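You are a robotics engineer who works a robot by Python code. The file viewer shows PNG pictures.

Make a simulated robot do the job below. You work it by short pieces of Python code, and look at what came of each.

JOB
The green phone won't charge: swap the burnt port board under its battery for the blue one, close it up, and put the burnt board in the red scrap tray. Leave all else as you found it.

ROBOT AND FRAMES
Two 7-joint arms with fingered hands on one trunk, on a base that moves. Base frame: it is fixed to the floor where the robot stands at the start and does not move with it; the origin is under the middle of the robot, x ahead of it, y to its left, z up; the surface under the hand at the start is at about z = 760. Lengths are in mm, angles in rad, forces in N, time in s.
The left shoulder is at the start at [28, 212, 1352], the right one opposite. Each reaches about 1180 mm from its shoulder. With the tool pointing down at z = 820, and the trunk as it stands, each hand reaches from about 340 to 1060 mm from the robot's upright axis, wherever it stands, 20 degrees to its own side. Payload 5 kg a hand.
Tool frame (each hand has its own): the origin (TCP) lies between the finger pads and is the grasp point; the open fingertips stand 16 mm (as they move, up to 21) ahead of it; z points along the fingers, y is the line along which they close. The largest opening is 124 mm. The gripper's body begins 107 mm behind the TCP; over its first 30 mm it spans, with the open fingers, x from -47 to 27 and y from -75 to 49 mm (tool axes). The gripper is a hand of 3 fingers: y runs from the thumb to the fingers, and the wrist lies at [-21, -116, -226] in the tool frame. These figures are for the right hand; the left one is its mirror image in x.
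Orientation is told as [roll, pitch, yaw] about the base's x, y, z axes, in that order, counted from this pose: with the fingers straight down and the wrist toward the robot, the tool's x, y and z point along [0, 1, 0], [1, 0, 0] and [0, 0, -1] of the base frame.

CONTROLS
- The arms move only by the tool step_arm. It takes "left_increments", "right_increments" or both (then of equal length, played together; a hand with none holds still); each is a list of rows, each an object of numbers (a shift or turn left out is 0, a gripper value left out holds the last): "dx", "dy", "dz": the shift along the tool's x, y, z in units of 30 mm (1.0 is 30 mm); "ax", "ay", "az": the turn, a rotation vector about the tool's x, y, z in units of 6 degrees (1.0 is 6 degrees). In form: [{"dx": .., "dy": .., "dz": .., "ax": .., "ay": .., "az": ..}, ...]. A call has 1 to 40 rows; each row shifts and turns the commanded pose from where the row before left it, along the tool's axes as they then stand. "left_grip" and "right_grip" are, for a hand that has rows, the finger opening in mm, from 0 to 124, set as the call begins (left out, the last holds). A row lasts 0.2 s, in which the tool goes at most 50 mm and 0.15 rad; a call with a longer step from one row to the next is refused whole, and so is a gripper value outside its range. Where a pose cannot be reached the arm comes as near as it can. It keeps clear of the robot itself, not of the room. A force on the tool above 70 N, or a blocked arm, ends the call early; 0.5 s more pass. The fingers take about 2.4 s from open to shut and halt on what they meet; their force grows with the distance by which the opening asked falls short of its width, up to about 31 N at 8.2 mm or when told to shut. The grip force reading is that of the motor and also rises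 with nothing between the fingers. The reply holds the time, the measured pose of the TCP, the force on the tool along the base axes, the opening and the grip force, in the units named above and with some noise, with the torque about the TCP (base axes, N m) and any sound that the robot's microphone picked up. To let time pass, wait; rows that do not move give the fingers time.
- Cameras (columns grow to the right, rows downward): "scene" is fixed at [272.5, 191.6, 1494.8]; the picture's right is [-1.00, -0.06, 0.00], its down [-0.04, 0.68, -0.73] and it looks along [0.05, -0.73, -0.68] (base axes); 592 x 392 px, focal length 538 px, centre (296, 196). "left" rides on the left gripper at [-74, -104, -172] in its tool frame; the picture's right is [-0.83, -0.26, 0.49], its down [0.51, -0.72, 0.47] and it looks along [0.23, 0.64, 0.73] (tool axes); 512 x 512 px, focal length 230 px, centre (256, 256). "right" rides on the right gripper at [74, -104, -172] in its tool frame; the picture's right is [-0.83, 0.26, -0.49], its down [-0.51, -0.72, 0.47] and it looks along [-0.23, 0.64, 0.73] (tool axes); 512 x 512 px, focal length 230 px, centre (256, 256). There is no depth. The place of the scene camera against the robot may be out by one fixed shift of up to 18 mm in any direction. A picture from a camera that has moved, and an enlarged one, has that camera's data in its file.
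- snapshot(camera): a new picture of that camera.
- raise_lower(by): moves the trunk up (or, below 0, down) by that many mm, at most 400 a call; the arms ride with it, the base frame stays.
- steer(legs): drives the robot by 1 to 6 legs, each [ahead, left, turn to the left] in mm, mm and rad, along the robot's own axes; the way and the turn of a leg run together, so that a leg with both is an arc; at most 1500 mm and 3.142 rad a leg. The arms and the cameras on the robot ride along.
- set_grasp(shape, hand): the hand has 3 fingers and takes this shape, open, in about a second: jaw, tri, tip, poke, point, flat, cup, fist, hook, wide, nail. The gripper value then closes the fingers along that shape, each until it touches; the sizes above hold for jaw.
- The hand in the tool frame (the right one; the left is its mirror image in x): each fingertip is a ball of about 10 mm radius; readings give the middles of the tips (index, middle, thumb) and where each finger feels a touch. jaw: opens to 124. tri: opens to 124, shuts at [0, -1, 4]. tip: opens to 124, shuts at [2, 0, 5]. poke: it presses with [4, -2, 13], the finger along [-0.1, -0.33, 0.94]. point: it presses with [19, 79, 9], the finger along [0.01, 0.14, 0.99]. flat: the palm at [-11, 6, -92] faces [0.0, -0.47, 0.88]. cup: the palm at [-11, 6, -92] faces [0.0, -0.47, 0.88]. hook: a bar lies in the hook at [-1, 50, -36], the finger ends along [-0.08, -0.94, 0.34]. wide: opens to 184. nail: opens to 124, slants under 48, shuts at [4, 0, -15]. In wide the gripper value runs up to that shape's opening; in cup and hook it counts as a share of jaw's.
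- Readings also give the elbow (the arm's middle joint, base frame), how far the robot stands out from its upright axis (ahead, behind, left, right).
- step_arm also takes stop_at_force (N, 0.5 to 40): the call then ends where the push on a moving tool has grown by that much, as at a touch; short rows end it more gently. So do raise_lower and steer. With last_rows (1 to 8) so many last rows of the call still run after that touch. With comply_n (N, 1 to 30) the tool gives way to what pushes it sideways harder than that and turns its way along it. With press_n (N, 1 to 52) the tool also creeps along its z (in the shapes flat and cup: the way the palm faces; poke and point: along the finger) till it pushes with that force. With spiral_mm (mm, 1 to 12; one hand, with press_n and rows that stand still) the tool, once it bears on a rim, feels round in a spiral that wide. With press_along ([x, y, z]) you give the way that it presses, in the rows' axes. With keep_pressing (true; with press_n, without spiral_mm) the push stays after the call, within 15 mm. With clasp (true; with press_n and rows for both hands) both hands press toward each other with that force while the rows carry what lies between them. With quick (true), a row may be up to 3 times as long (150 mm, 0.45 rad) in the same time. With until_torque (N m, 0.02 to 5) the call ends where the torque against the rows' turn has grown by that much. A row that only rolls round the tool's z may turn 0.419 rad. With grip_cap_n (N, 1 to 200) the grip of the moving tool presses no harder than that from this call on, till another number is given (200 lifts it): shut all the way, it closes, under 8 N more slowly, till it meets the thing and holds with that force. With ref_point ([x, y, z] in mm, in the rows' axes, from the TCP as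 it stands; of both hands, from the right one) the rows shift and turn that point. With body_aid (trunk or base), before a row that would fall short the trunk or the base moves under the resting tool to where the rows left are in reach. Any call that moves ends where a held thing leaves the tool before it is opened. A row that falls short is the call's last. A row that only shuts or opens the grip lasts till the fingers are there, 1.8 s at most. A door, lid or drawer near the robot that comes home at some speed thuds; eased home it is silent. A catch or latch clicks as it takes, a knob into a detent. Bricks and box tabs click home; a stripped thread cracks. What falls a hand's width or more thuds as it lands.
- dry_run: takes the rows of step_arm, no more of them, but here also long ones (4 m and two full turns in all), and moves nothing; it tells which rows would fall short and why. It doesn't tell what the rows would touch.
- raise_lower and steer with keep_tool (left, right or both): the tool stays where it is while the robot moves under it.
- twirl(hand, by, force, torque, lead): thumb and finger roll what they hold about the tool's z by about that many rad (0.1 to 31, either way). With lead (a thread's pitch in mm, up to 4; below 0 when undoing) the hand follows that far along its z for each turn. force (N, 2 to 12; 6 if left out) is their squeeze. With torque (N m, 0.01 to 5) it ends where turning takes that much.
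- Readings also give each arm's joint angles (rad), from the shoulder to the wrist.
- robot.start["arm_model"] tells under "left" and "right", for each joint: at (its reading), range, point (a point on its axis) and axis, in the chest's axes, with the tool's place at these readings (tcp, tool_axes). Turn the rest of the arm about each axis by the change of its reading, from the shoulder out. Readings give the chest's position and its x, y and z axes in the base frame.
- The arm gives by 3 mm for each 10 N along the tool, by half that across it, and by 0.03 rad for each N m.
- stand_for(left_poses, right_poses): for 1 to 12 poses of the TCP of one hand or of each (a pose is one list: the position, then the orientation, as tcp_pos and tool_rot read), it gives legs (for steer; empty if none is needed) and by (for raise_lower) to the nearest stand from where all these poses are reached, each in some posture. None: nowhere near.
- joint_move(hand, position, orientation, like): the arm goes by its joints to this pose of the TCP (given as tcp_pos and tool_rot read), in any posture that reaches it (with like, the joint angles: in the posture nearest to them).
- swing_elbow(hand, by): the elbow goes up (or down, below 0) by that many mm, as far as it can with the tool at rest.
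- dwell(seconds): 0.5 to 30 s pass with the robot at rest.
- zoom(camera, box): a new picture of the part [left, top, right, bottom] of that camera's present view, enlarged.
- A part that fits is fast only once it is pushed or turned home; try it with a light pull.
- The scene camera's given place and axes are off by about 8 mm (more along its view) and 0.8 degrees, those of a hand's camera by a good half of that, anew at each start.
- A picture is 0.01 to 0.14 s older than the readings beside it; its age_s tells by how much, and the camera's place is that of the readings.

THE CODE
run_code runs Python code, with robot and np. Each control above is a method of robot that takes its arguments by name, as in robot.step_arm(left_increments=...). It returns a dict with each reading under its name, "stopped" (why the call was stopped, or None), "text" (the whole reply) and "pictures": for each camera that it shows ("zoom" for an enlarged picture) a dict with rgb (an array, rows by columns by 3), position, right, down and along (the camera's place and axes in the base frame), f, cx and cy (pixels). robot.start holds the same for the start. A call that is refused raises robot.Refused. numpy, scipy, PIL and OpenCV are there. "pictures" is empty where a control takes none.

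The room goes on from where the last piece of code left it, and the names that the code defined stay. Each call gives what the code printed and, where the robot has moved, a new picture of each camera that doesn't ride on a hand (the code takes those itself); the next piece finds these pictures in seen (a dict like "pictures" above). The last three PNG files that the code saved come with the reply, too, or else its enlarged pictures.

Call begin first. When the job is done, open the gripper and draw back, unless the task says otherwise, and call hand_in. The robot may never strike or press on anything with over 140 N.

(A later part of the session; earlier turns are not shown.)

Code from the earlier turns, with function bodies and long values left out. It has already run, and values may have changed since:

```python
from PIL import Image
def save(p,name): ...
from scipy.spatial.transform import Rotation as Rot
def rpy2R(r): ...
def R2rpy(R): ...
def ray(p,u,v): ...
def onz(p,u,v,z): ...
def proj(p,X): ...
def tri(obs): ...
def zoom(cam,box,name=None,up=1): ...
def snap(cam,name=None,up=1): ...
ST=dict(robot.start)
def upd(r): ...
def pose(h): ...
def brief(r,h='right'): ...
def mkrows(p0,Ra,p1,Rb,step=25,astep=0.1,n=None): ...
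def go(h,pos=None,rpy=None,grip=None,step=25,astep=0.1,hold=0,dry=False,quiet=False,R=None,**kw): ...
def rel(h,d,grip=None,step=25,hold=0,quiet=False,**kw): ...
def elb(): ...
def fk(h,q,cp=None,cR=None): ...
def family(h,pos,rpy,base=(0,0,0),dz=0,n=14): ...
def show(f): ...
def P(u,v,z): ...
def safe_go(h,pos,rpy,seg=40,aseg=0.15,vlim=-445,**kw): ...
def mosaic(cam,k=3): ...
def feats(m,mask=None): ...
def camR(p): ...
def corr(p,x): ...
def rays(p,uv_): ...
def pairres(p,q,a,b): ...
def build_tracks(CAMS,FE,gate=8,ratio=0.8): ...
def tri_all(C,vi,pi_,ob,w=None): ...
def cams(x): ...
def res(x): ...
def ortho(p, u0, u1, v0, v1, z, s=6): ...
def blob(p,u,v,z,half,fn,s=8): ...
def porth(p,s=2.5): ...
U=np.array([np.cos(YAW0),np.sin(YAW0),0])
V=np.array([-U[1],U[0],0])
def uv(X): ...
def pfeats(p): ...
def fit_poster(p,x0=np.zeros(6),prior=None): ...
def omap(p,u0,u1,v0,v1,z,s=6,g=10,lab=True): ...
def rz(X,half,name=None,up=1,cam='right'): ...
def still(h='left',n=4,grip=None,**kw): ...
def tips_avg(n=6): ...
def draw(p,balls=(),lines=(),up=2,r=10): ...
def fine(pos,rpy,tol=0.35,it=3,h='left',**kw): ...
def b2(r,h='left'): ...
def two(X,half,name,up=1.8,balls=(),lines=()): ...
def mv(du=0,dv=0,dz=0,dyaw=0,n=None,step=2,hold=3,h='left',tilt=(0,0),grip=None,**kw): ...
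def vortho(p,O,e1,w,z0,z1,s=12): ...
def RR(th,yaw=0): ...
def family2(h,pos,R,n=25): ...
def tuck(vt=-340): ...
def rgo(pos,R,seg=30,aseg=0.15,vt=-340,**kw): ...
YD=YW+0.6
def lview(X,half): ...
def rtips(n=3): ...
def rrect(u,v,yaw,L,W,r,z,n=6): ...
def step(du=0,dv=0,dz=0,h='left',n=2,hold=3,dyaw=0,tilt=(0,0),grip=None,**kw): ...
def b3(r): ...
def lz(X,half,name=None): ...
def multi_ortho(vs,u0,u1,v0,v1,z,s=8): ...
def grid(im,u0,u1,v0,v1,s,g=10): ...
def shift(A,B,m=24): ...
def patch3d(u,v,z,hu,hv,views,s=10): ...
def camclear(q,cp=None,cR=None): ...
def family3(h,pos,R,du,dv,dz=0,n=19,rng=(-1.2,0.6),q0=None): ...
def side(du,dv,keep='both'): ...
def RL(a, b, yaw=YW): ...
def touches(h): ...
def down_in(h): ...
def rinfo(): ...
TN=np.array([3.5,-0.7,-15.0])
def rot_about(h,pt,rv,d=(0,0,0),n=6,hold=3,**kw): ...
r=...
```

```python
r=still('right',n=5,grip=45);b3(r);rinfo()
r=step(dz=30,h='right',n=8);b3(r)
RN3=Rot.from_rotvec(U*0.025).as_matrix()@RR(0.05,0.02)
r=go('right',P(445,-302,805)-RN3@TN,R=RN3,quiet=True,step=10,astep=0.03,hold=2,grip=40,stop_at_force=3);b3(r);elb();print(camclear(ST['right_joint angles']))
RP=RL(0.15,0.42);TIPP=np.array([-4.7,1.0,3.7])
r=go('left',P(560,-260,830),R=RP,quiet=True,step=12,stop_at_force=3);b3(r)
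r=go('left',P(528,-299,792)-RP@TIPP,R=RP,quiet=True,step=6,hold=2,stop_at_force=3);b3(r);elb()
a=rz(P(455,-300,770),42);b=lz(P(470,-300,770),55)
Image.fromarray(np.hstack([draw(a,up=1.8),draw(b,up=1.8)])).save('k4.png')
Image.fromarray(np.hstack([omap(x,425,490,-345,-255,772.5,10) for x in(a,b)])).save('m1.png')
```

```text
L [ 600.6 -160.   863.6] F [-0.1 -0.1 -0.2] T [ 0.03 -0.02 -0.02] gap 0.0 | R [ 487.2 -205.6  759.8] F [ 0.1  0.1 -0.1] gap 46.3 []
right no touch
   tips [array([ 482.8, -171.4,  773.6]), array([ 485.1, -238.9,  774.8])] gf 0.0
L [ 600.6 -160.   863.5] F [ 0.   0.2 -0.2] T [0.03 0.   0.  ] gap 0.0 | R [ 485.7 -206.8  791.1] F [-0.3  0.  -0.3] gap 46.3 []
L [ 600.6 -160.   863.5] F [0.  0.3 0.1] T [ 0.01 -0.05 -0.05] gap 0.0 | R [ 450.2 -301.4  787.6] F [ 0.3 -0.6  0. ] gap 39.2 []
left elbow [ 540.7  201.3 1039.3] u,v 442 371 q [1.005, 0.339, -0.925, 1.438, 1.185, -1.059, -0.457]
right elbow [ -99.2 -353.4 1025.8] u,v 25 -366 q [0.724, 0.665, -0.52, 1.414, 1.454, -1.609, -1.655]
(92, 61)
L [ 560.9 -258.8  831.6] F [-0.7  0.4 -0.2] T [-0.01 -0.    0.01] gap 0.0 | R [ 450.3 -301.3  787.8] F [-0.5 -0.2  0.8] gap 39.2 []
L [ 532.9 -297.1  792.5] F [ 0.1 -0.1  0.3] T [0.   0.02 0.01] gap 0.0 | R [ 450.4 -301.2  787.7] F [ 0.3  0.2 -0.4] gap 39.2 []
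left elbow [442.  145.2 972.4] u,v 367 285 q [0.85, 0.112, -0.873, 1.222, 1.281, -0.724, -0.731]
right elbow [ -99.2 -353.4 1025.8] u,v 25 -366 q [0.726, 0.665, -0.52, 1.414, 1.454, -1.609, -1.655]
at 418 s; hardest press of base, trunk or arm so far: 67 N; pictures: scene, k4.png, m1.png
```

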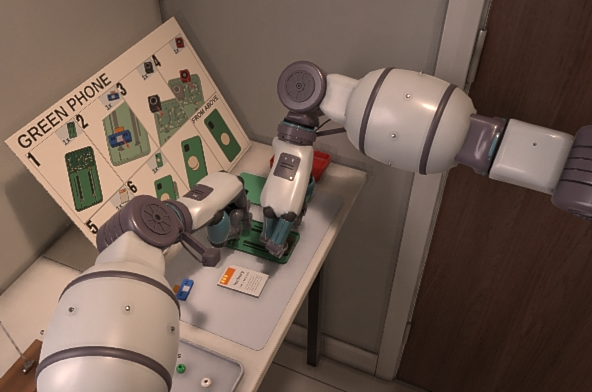

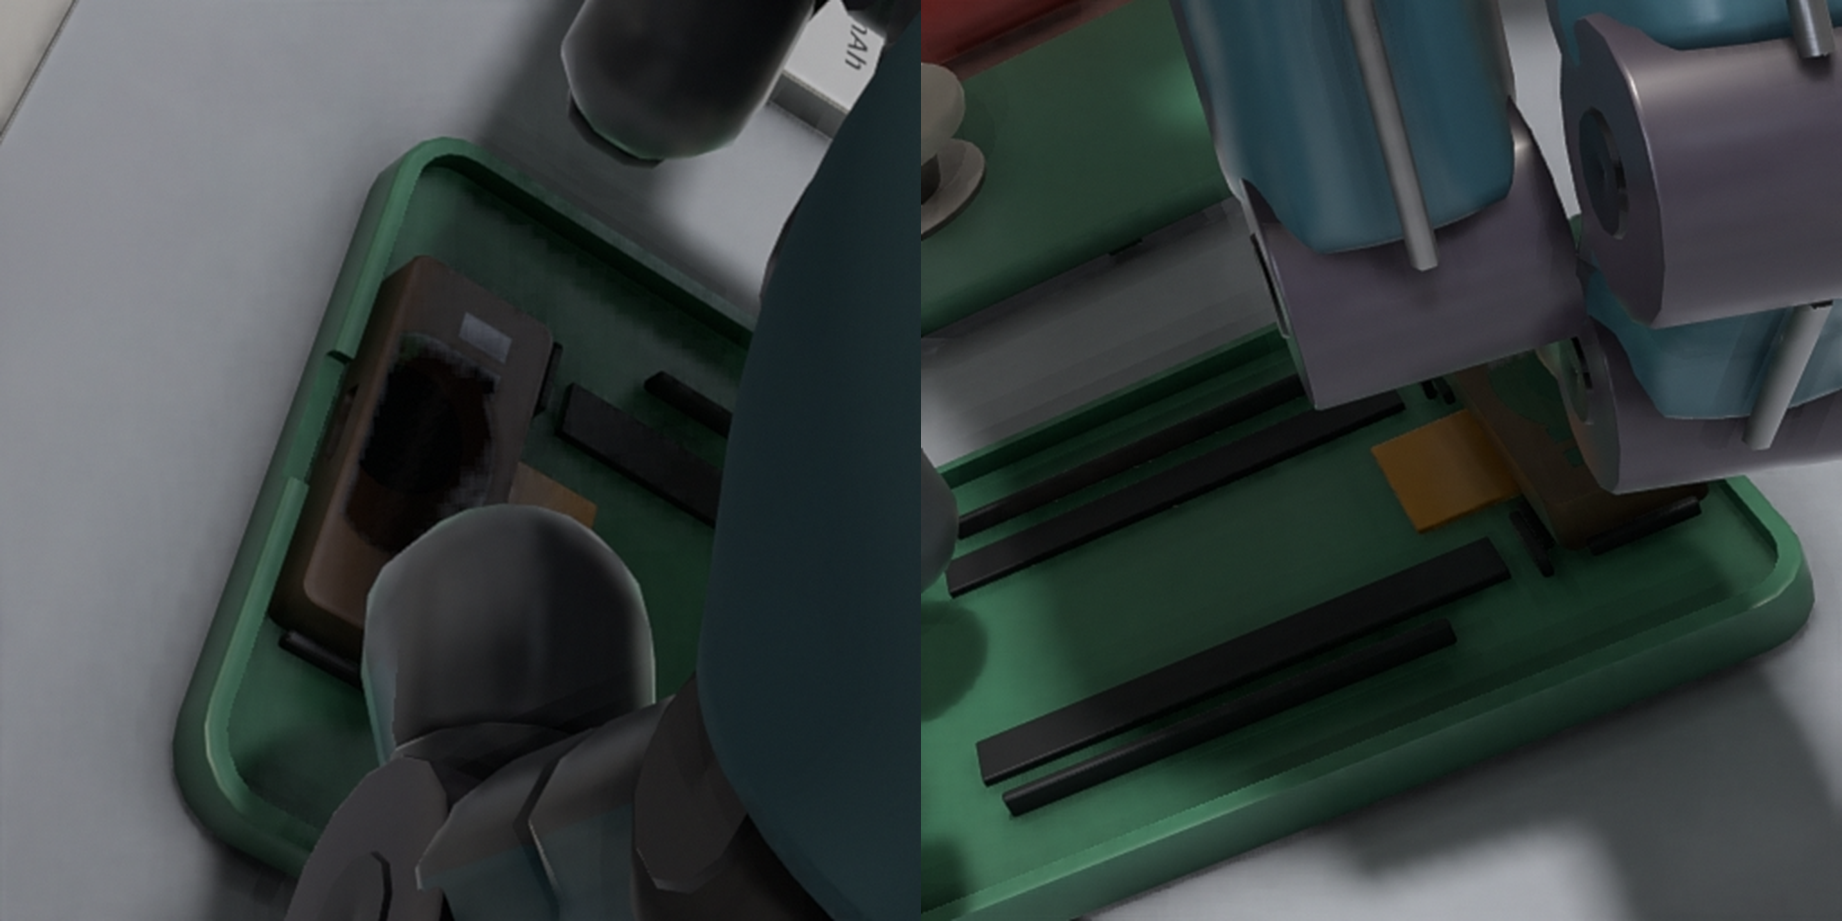

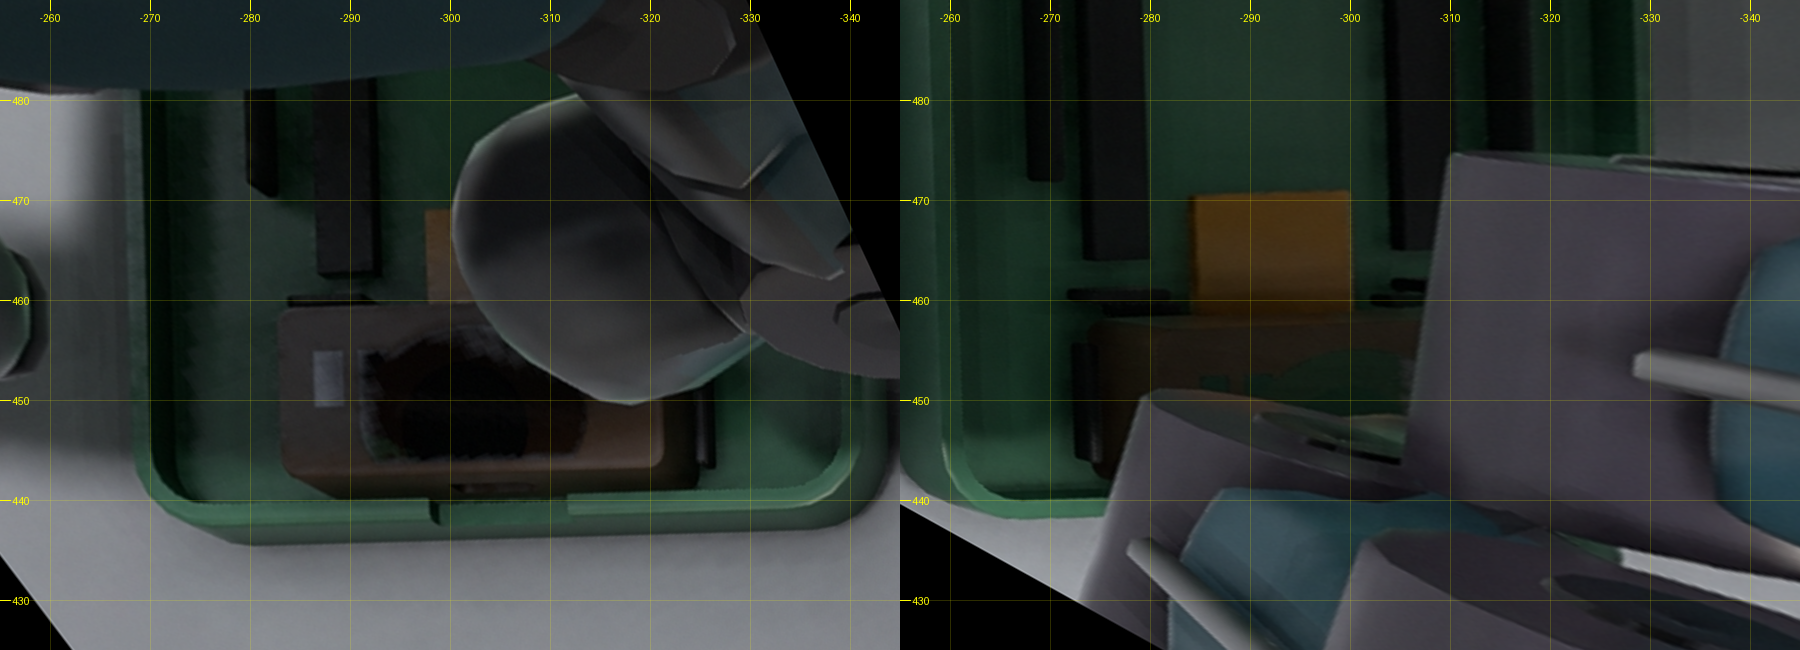

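```python
r=step(dz=-22,n=20,stop_at_force=2);b3(r)
r=upd(robot.step_arm(left_increments=[dict(dx=0)]*6,press_n=10,press_along=down_in('left'),keep_pressing=True));b3(r);touches('left');print(r['left_fingertips'])
r=go('right',P(448,-302.3,788)-RN3@TN,R=RN3,quiet=True,step=3,hold=2,grip=38,stop_at_force=2.5);b3(r);rinfo()
r=step(dz=-12,h='right',n=16,stop_at_force=2.5);b3(r);rinfo()
r=upd(robot.step_arm(right_increments=[dict(dx=0)]*5,press_n=3,press_along=down_in('right')));b3(r);rinfo()
a,b=two(P(452,-301,774),42,'k4')
```

```text
L [ 532.4 -300.   776.6] F [ 0.1 -0.1  1.1] T [ 0.01 -0.02  0.02] gap 0.0 | R [ 450.3 -301.2  787.5] F [0.1 0.4 0.4] gap 39.2 ['stopped in row 16 (left hand): the force on the tool changed by as much as was asked; the commanded pose now l']
L [ 532.  -297.4  775.4] F [-0.2  1.8  9.3] T [-0.06  0.01 -0.04] gap 0.0 | R [ 450.2 -300.2  788.4] F [-0.1  0.1  0.2] gap 39.2 []
left touch [array([ 534.3, -307.4,  764.5]), None, None]
[[-3.8, 3.4, 5.2], [13.2, -3.6, -57.4], [-8.3, -3.4, -50.4]]
L [ 534.1 -298.2  775.6] F [1.1 0.2 9.5] T [-0.06 -0.03  0.04] gap 0.0 | R [ 452.8 -300.8  774.5] F [ 0.3 -0.1  0.3] gap 39.2 []
right no touch
   tips [array([ 447.7, -270.9,  790.1]), array([ 449.6, -331.7,  790.1])] gf 0.0
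L [ 534.  -298.6  775.6] F [ 0.1 -0.2 10.2] T [-0.12  0.    0.02] gap 0.0 | R [ 453.1 -300.9  763.7] F [-0.3  0.   0.3] gap 39.2 []
right no touch
   tips [array([ 448.1, -271. ,  779.3]), array([ 449.6, -329.4,  779.9])] gf 0.1
L [ 533.9 -298.4  775.6] F [-0.  -0.3 10.5] T [-0.1   0.04 -0.02] gap 0.0 | R [ 452.8 -301.2  763.3] F [0.3 0.  2.7] gap 37.8 []
right touch [None, None, array([ 444.1, -333.3,  769.6])]
   tips [array([ 446.8, -272.2,  777.8]), array([ 449.3, -329.6,  779.6])] gf 0.0
at 431 s; hardest press of base, trunk or arm so far: 67 N; pictures: scene, k4.png
```

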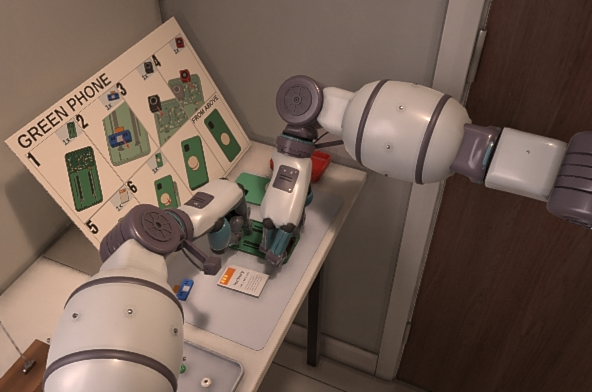

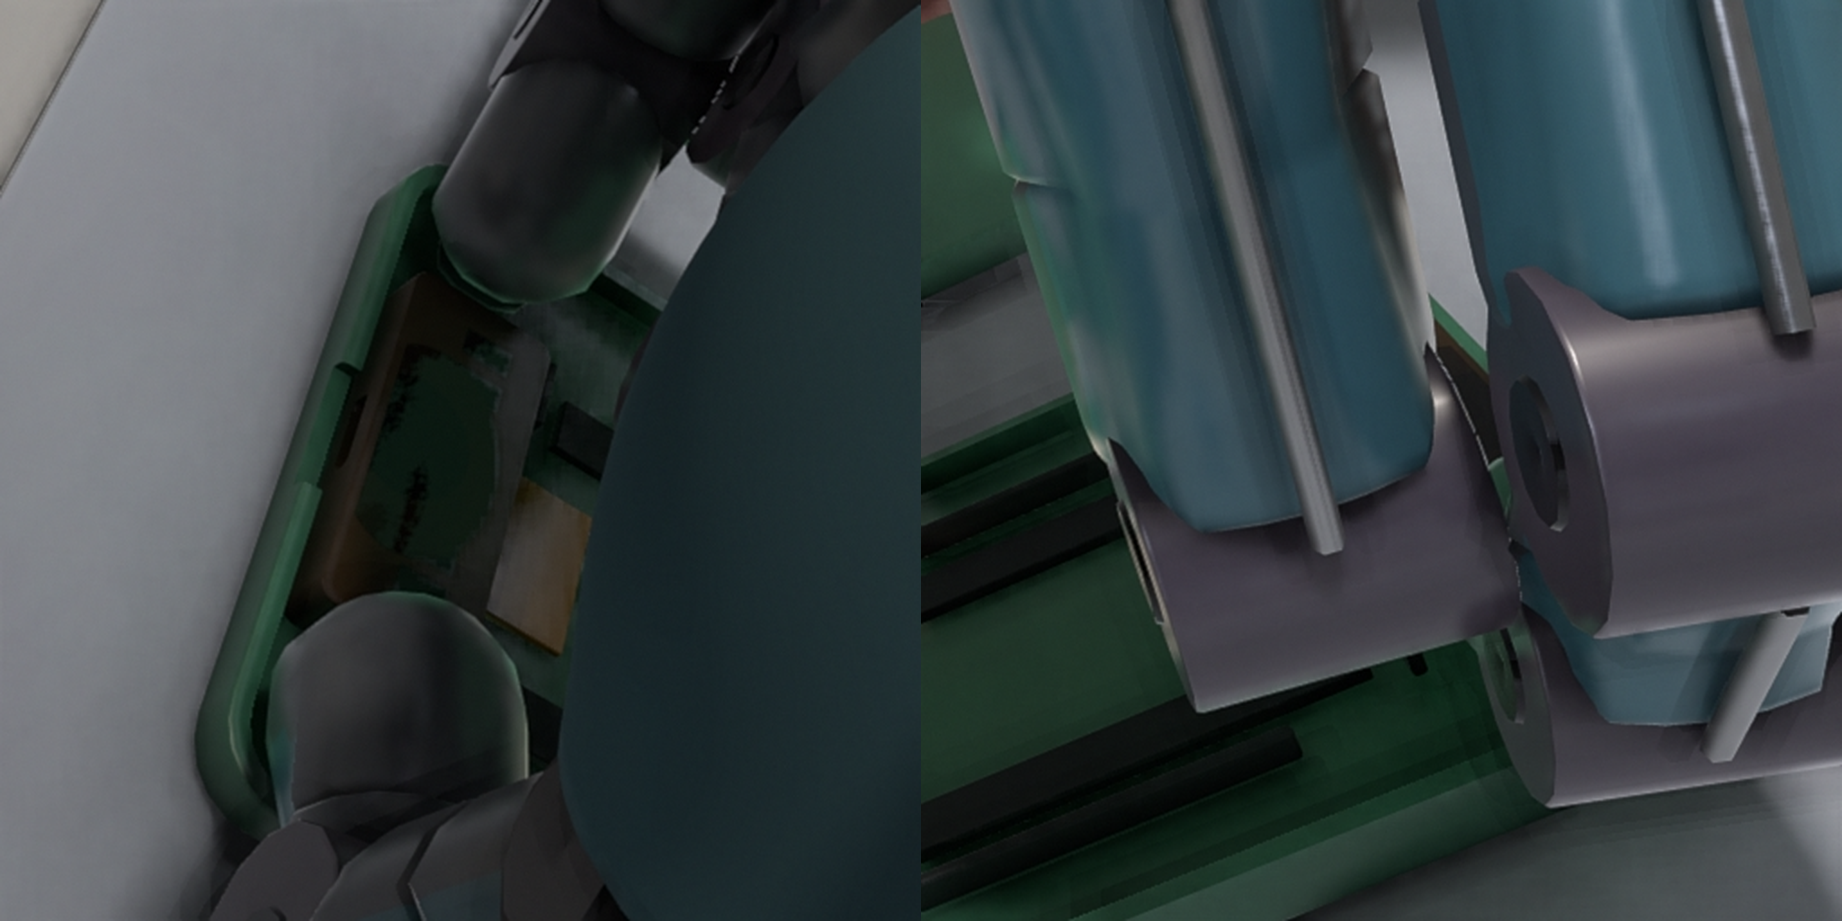

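```python
r=upd(robot.step_arm(right_increments=[dict(dx=0)]*8,right_grip=0,grip_cap_n=7,press_n=3,press_along=down_in('right')));b3(r);rinfo()
Fp=5;g0=ST['right_finger_gap'];z0=ST['right_tcp_pos'][2]
for i in range(8):
    r=step(dz=1.0,h='right');b3(r);rinfo();F=np.array(r.get('right_mean force',r['right_ft_force']))[2]
    if 'heard' in r['text'] or F<-8 or (Fp<-2.5 and F>Fp+2) or r['right_finger_gap']<g0-2 or r['stopped'] or r['right_tcp_pos'][2]>z0+5: break
    Fp=F
a,b=two(P(452,-301,774),42,'k4')
```

```text
L [ 533.8 -298.5  775.6] F [-0.1  0.1 10.3] T [-0.07 -0.01 -0.01] gap 0.0 | R [ 453.1 -301.2  763.7] F [0.5 0.  3.3] gap 32.0 []
right touch [array([ 447.8, -281.5,  770.7]), None, array([ 452.2, -320.1,  772.1])]
   tips [array([ 447.6, -275.5,  778.5]), array([ 450.1, -328.7,  780. ])] gf 4.9
L [ 534.6 -299.6  776.3] F [ 0.1 -0.7 10.7] T [-0.1  -0.01 -0.03] gap 0.0 | R [ 453.  -301.4  763.8] F [0.6 1.4 1.5] gap 31.7 []
right touch [array([ 447.9, -281.7,  770. ]), None, array([ 451.9, -320.4,  771. ])]
   tips [array([ 447.6, -275.8,  778.6]), array([ 450. , -329. ,  780.1])] gf 5.1
L [ 532.7 -300.1  775.9] F [ 0.4 -1.3 10. ] T [-0.09 -0.03  0.  ] gap 0.0 | R [ 452.5 -300.9  763.4] F [ 0.6 -0.1 -0.3] gap 30.7 []
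right touch [array([ 452.6, -282. ,  771.1]), None, array([ 453.8, -319.6,  769.5])]
   tips [array([ 446.6, -276.4,  776.9]), array([ 448.9, -328. ,  778.3])] gf 7.4
L [ 533.5 -300.6  776.8] F [-0.5  0.  10.6] T [-0.11 -0.04  0.01] gap 0.0 | R [ 452.6 -301.4  763.6] F [ 0.4  1.5 -1.7] gap 30.5 []
right touch [array([ 452.2, -282.7,  771.7]), None, array([ 452.9, -320.3,  770.9])]
   tips [array([ 446.7, -276.9,  777. ]), array([ 449. , -328.5,  778.6])] gf 6.9
L [ 533.6 -300.7  776.8] F [-0.4  0.1 10.7] T [-0.09 -0.01  0.  ] gap 0.0 | R [ 453.3 -302.   765.2] F [ 0.4  1.2 -3.7] gap 30.4 []
right touch [array([ 454.1, -282.8,  771.8]), None, array([ 455.5, -321.1,  771.5])]
   tips [array([ 447.4, -277.5,  778.7]), array([ 449.7, -329.1,  780.1])] gf 6.9
L [ 533.6 -300.7  776.8] F [-1.   0.6 10.6] T [-0.09 -0.01  0.  ] gap 0.0 | R [ 453.2 -301.7  765.7] F [ 1.2 -0.1 -3.1] gap 30.1 []
right touch [array([ 454.7, -283. ,  772. ]), None, array([ 455. , -320.6,  771.9])]
   tips [array([ 447.3, -277.2,  779.2]), array([ 449.6, -328.8,  780.6])] gf 7.0
L [ 533.5 -300.6  776.8] F [-0.4  0.8 10.2] T [-0.07  0.01 -0.03] gap 0.0 | R [ 452.5 -300.6  767.9] F [ 0.  -0.  -0.2] gap 30.1 ['heard: pop']
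right touch [array([ 454.1, -282.5,  774.7]), None, array([ 455.3, -319.5,  772.9])]
   tips [array([ 446.7, -276.2,  781.4]), array([ 448.6, -328.1,  783.4])] gf 7.2
at 440 s; hardest press of base, trunk or arm so far: 67 N; pictures: scene, k4.png
```

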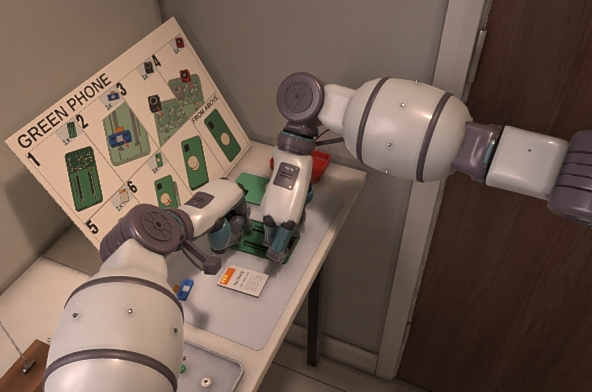

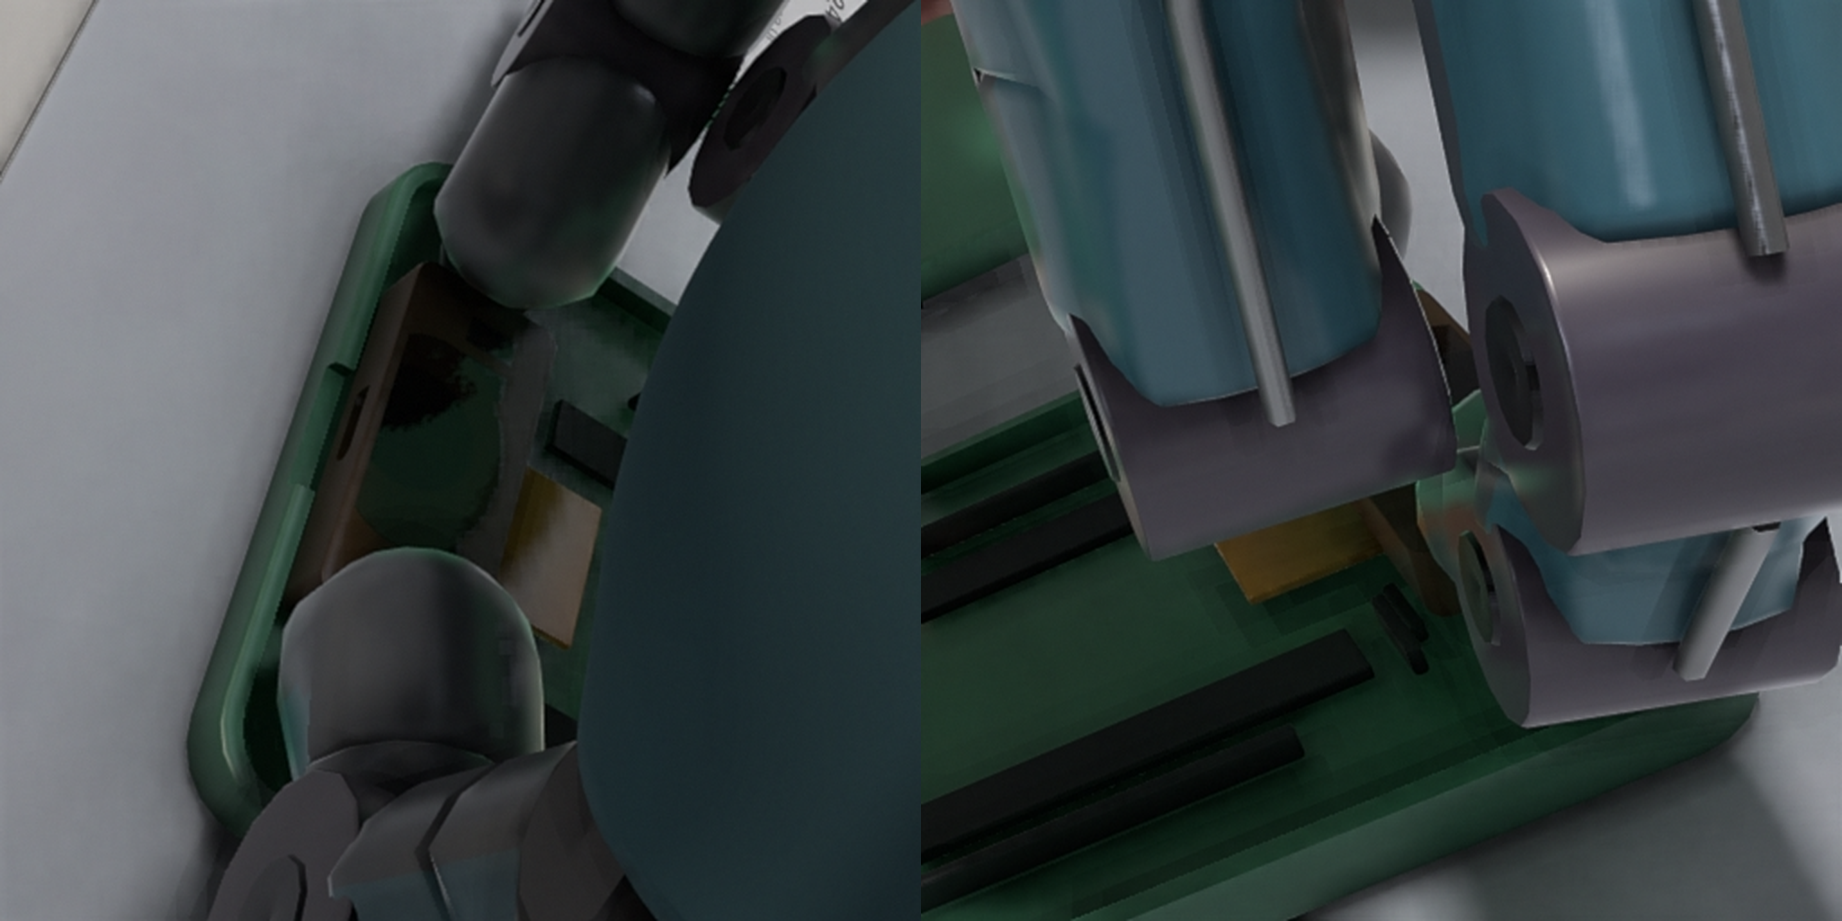

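```python
r=step(dz=16,h='right',n=6,hold=1);b3(r);rinfo()
r=step(dz=10,n=4);b3(r)
r=step(dz=25,du=10,dv=10,n=6);b3(r)
r=go('left',P(600,-160,865),R=RL(0.1,0.1),quiet=True,step=12,stop_at_force=4);b3(r);elb()
r=step(du=-28,dv=30,h='right',n=8,hold=0);b3(r)
if not r['stopped']:
    r=step(dv=82,h='right',n=12,hold=1);b3(r);rinfo();elb()
if not r['stopped']:
    r=step(dz=-12,h='right',n=6,hold=1);b3(r)
    r=step(dz=-16,h='right',n=18,stop_at_force=2);b3(r);rinfo()
a,b=two(P(430,-190,770),45,'k4')
```

```text
L [ 533.5 -300.6  776.8] F [-1.   0.8  9.9] T [-0.1   0.03 -0.01] gap 0.0 | R [ 451.6 -300.7  785.6] F [-0.3  0.1  0.2] gap 30.2 []
right touch [array([ 453.2, -281.1,  792.4]), None, array([ 454.8, -320.3,  791.9])]
   tips [array([ 445.7, -276.2,  799.1]), array([ 448.2, -328.5,  800.9])] gf 7.3
L [ 533.8 -299.5  780.5] F [ 0.   0.1 -0.2] T [-0.01  0.02 -0.01] gap 0.0 | R [ 453.2 -301.3  783.7] F [-0.1  0.1 -0.2] gap 30.2 []
L [ 542.9 -288.8  804. ] F [ 0.  -0.1  0. ] T [ 0.03 -0.01 -0.01] gap 0.0 | R [ 452.9 -301.1  783.2] F [ 0.3 -0.2 -0.1] gap 30.2 []
L [ 600.9 -160.1  866.5] F [ 0.3  0.6 -0.4] T [-0.04 -0.03  0.01] gap 0.0 | R [ 452.9 -301.   783.2] F [0.1 0.4 0.8] gap 30.1 []
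left elbow [ 536.7  204.  1032.5] u,v 437 373 q [0.99, 0.328, -0.894, 1.44, 1.173, -1.079, -0.464]
right elbow [ -97.6 -350.8 1023.9] u,v 26 -363 q [0.728, 0.658, -0.522, 1.4, 1.449, -1.607, -1.663]
L [ 600.8 -160.2  866.2] F [-0.6 -0.  -0.4] T [0. 0. 0.] gap 0.0 | R [ 424.4 -270.9  784. ] F [ 0.3 -0.2 -0.8] gap 30.1 []
L [ 601.  -160.1  866.3] F [-0.2 -1.  -0.4] T [-0.01 -0.   -0.01] gap 0.0 | R [ 424.5 -189.3  785.8] F [ 0.5  0.4 -0.7] gap 30.1 []
right touch [array([ 425.5, -170.8,  791.9]), None, array([ 427. , -209.3,  791.5])]
   tips [array([ 418.6, -164.8,  799.2]), array([ 421. , -217.1,  801.2])] gf 7.3
left elbow [ 536.7  204.  1032.5] u,v 437 373 q [0.99, 0.328, -0.894, 1.44, 1.173, -1.079, -0.464]
right elbow [-120.7 -318.5  995.9] u,v -7 -341 q [0.614, 0.639, -0.553, 1.656, 1.389, -1.536, -1.463]
L [ 601.  -160.3  866.4] F [-0.8  0.2  1. ] T [0.02 0.02 0.02] gap 0.0 | R [ 422.6 -189.7  773.9] F [ 0.1  0.8 -0.6] gap 30.1 []
L [ 601.  -160.4  866.2] F [ 0.  -0.4 -0.6] T [-0.01 -0.03 -0.01] gap 0.0 | R [ 425.  -189.9  761.4] F [-0.4 -0.4  0. ] gap 30.5 ['stopped in row 16 (right hand): the force on the tool changed by as much as was asked; the commanded pose now ']
right touch [array([ 426.5, -171.3,  767.7]), None, array([ 428. , -209.1,  767.1])]
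   tips [array([ 419.1, -165.4,  774.9]), array([ 422.4, -217.7,  776.2])] gf 6.4
at 463 s; hardest press of base, trunk or arm so far: 67 N; pictures: scene, k4.png
```

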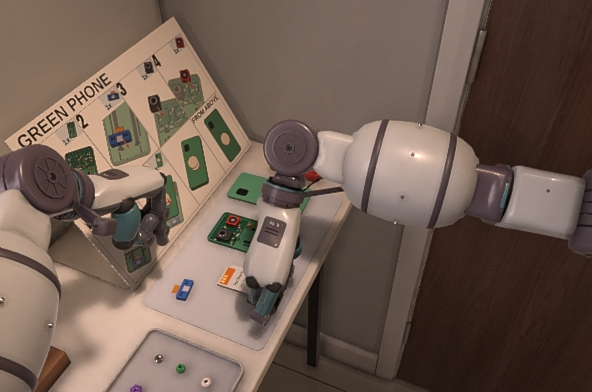

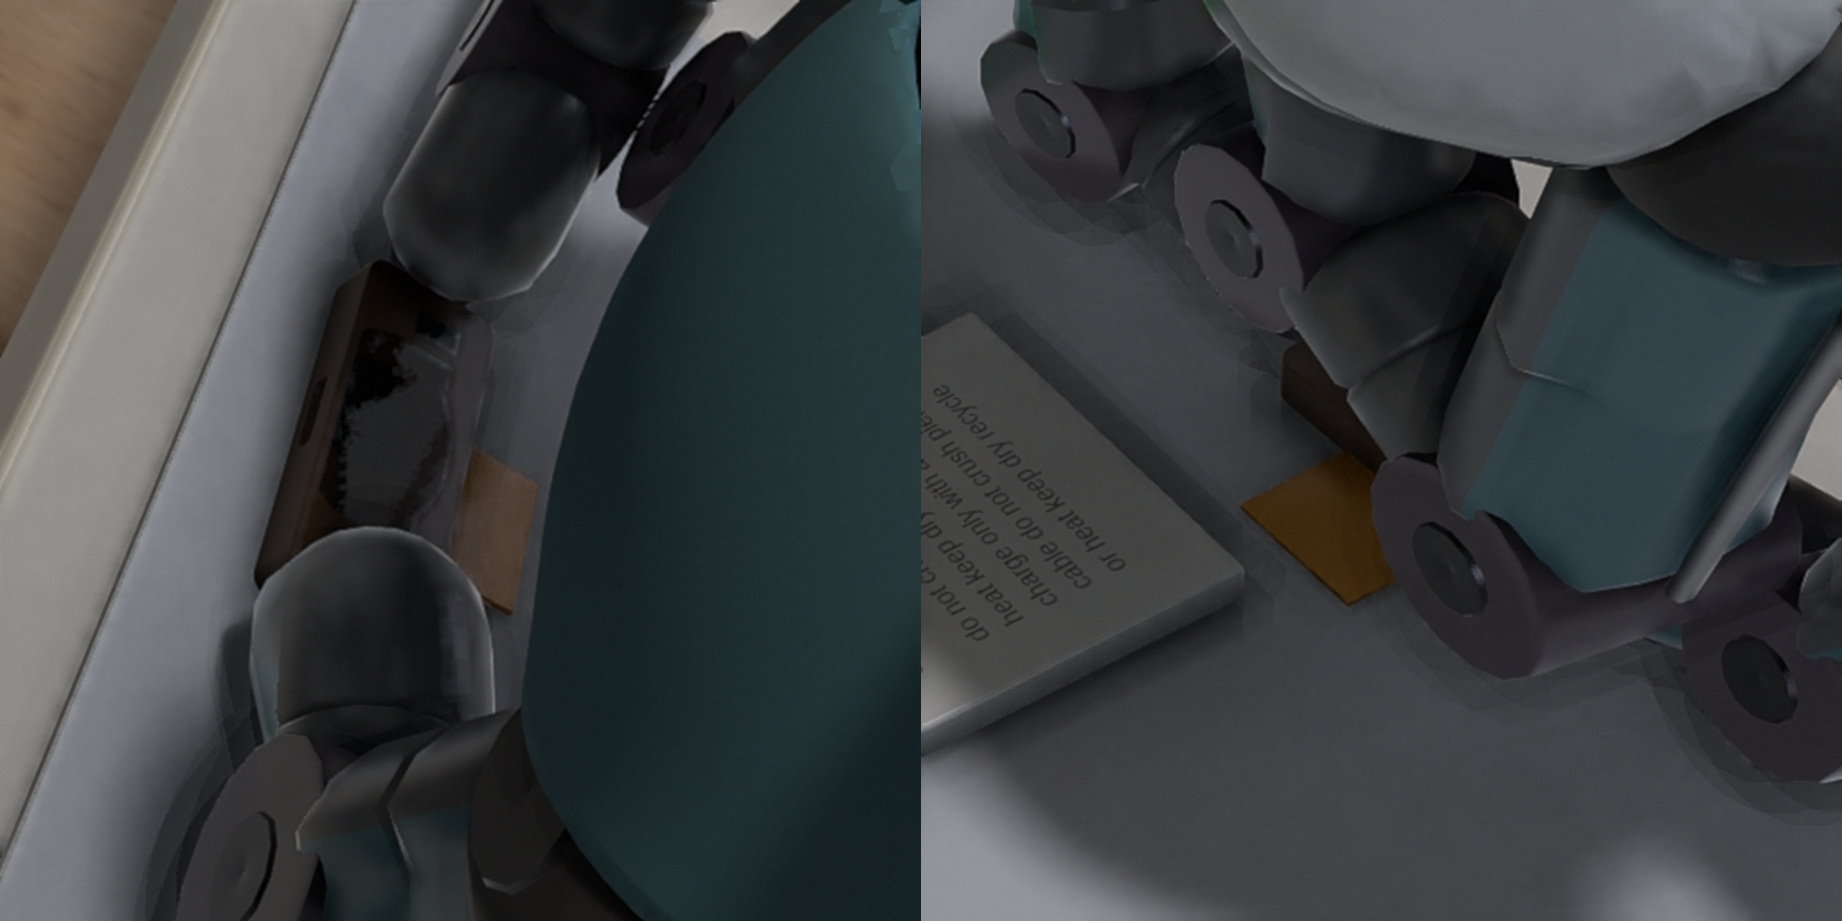

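```python
r=still('right',n=5,grip=40);b3(r);rinfo()
r=step(dz=45,h='right',n=8);b3(r)
r=rgo(P(360,-280,840),rpy2R([0,0,0.5]),seg=35,aseg=0.2,vt=-330)
r=rgo(P(305,-372,835),rpy2R([0,0,-0.3]),seg=35,aseg=0.2,vt=-330,grip=5)
elb();snap('right','r3',1.5);
```

```text
L [ 601.  -160.3  866.3] F [0.1 0.3 0. ] T [-0.01  0.05 -0.01] gap 0.0 | R [ 425.1 -189.8  761.4] F [0.  0.  0.1] gap 40.1 []
right no touch
   tips [array([ 419.7, -160.4,  776.8]), array([ 423.2, -221.2,  776.1])] gf 0.0
L [ 601.1 -160.2  866.2] F [0.1 0.3 0.2] T [ 0.01  0.03 -0.01] gap 0.0 | R [ 423.8 -190.   806.6] F [0.  0.3 0. ] gap 40.1 []
1 4 [ 409.5 -211.9  814.8] relbow [ -37.2 -358.4 1004.6] None
2 4 [ 392.  -235.2  821. ] relbow [ -74.9 -366.8 1012.3] None
3 4 [ 374.3 -256.6  832.6] relbow [-111.9 -371.7 1021.1] None
4 4 [ 360.5 -281.3  841.3] relbow [-143.1 -377.3 1030.2] None
t 470.1 stop None | right pos [244.9, -386.1, 841.3] rot [0.005, -0.003, 0.49] F [0.5, -0.2, -0.1] T [0.01, 0.01, 0.0] gap 40.1 gf 0.0
   > right joints allow a turn about the tool's z of: [3.316, -2.793]
   > hardest press of base, trunk or arm so far: 67 N
 swing -23.637138690782763 [-140.1 -362.2 1017.9] None False
 swing -16.093264752494406 [-137.4 -346.5 1001.7] None False
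1 4 [ 347.4 -304.3  839.8] relbow [-168.2 -335.6  998.9] None
2 4 [ 332.3 -323.6  840. ] relbow [-194.9 -325.2  998.8] None
3 4 [ 317.5 -349.6  835.1] relbow [-217.7 -305.5  991. ] None
4 4 [ 305.8 -372.6  835. ] relbow [-227.8 -292.9  982.2] None
t 475.6 stop None | right pos [162.7, -453.7, 835.0] rot [0.001, -0.001, -0.301] F [-0.1, 0.6, 0.0] T [0.0, -0.04, -0.02] gap 5.7 gf 0.1
   > right joints allow a turn about the tool's z of: [3.142, -3.316]
   > hardest press of base, trunk or arm so far: 67 N
left elbow [ 533.3  201.8 1033. ] u,v 434 369 q [0.988, 0.326, -0.894, 1.438, 1.173, -1.079, -0.466]
right elbow [-313.  -199.3  982.2] u,v -228 -293 q [-0.009, 0.665, 0.183, 2.044, 0.869, -1.182, -0.26]
at 476 s; hardest press of base, trunk or arm so far: 67 N; pictures: scene, r3.png
```

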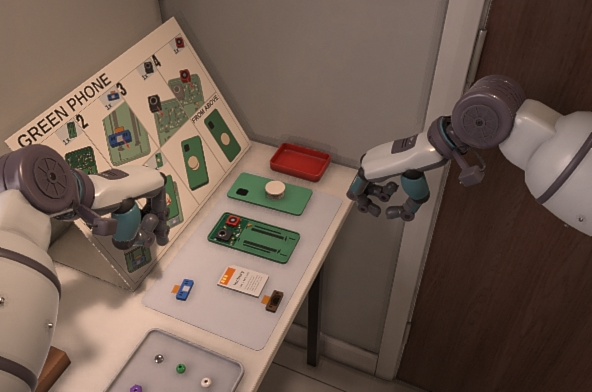

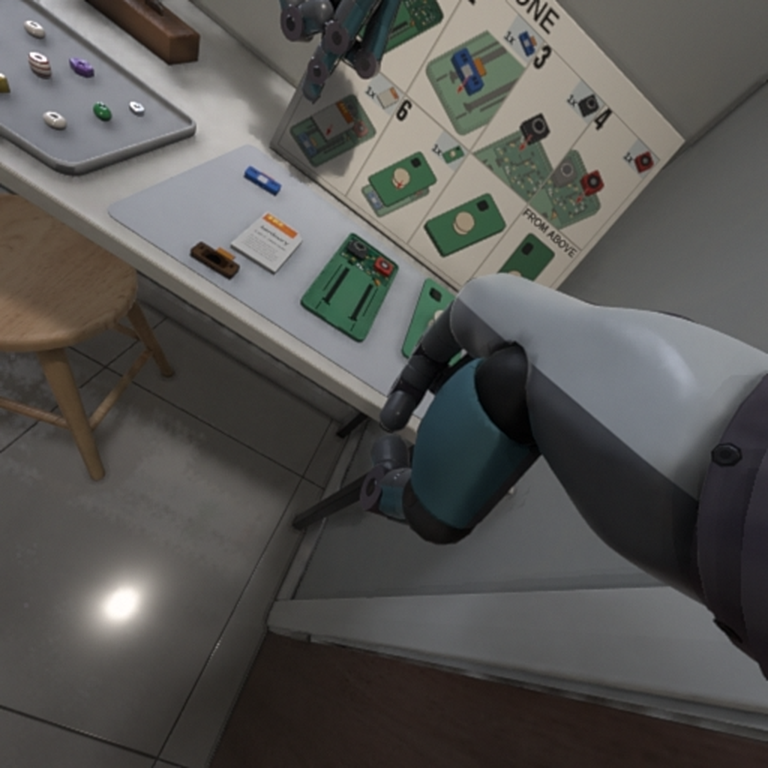

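```python
r=go('left',P(570,-345,825),[0,0,YD],quiet=True,step=15,hold=2,stop_at_force=4);b3(r);elb()
still();V1=[lz(P(455,-300,766),30),lz(P(470,-300,766),48),lz(P(520,-300,766),45)]
RS=rz(P(452,-300,766),40)
Image.fromarray(np.hstack([grid(multi_ortho(V1,430,545,-342,-256,766,10),430,545,-342,-256,10),omap(RS,430,545,-342,-256,766,10)])).save('m1.png')
Image.fromarray(np.hstack([draw(V1[0],up=1.8),draw(RS,up=1.8)])).save('k4.png');print(uv(V1[0]['position']),uv(RS['position']))
```

```text
L [ 569.2 -344.9  824.5] F [-0.1 -0.2  0.4] T [ 0.03 -0.04  0.04] gap 0.0 | R [ 305.9 -373.   835.6] F [0.7 0.5 0.4] gap 5.7 []
left elbow [ 440.9   44.  1045.6] u,v 400 190 q [1.068, -0.047, -1.084, 1.155, 0.447, -1.044, 0.426]
right elbow [-315.4 -194.6  979.6] u,v -232 -289 q [-0.01, 0.665, 0.183, 2.047, 0.867, -1.182, -0.26]
[ 456.  -301.2  991.1] [ 188.5 -304.9 1014. ]
at 485 s; hardest press of base, trunk or arm so far: 67 N; pictures: scene, m1.png, k4.png
```

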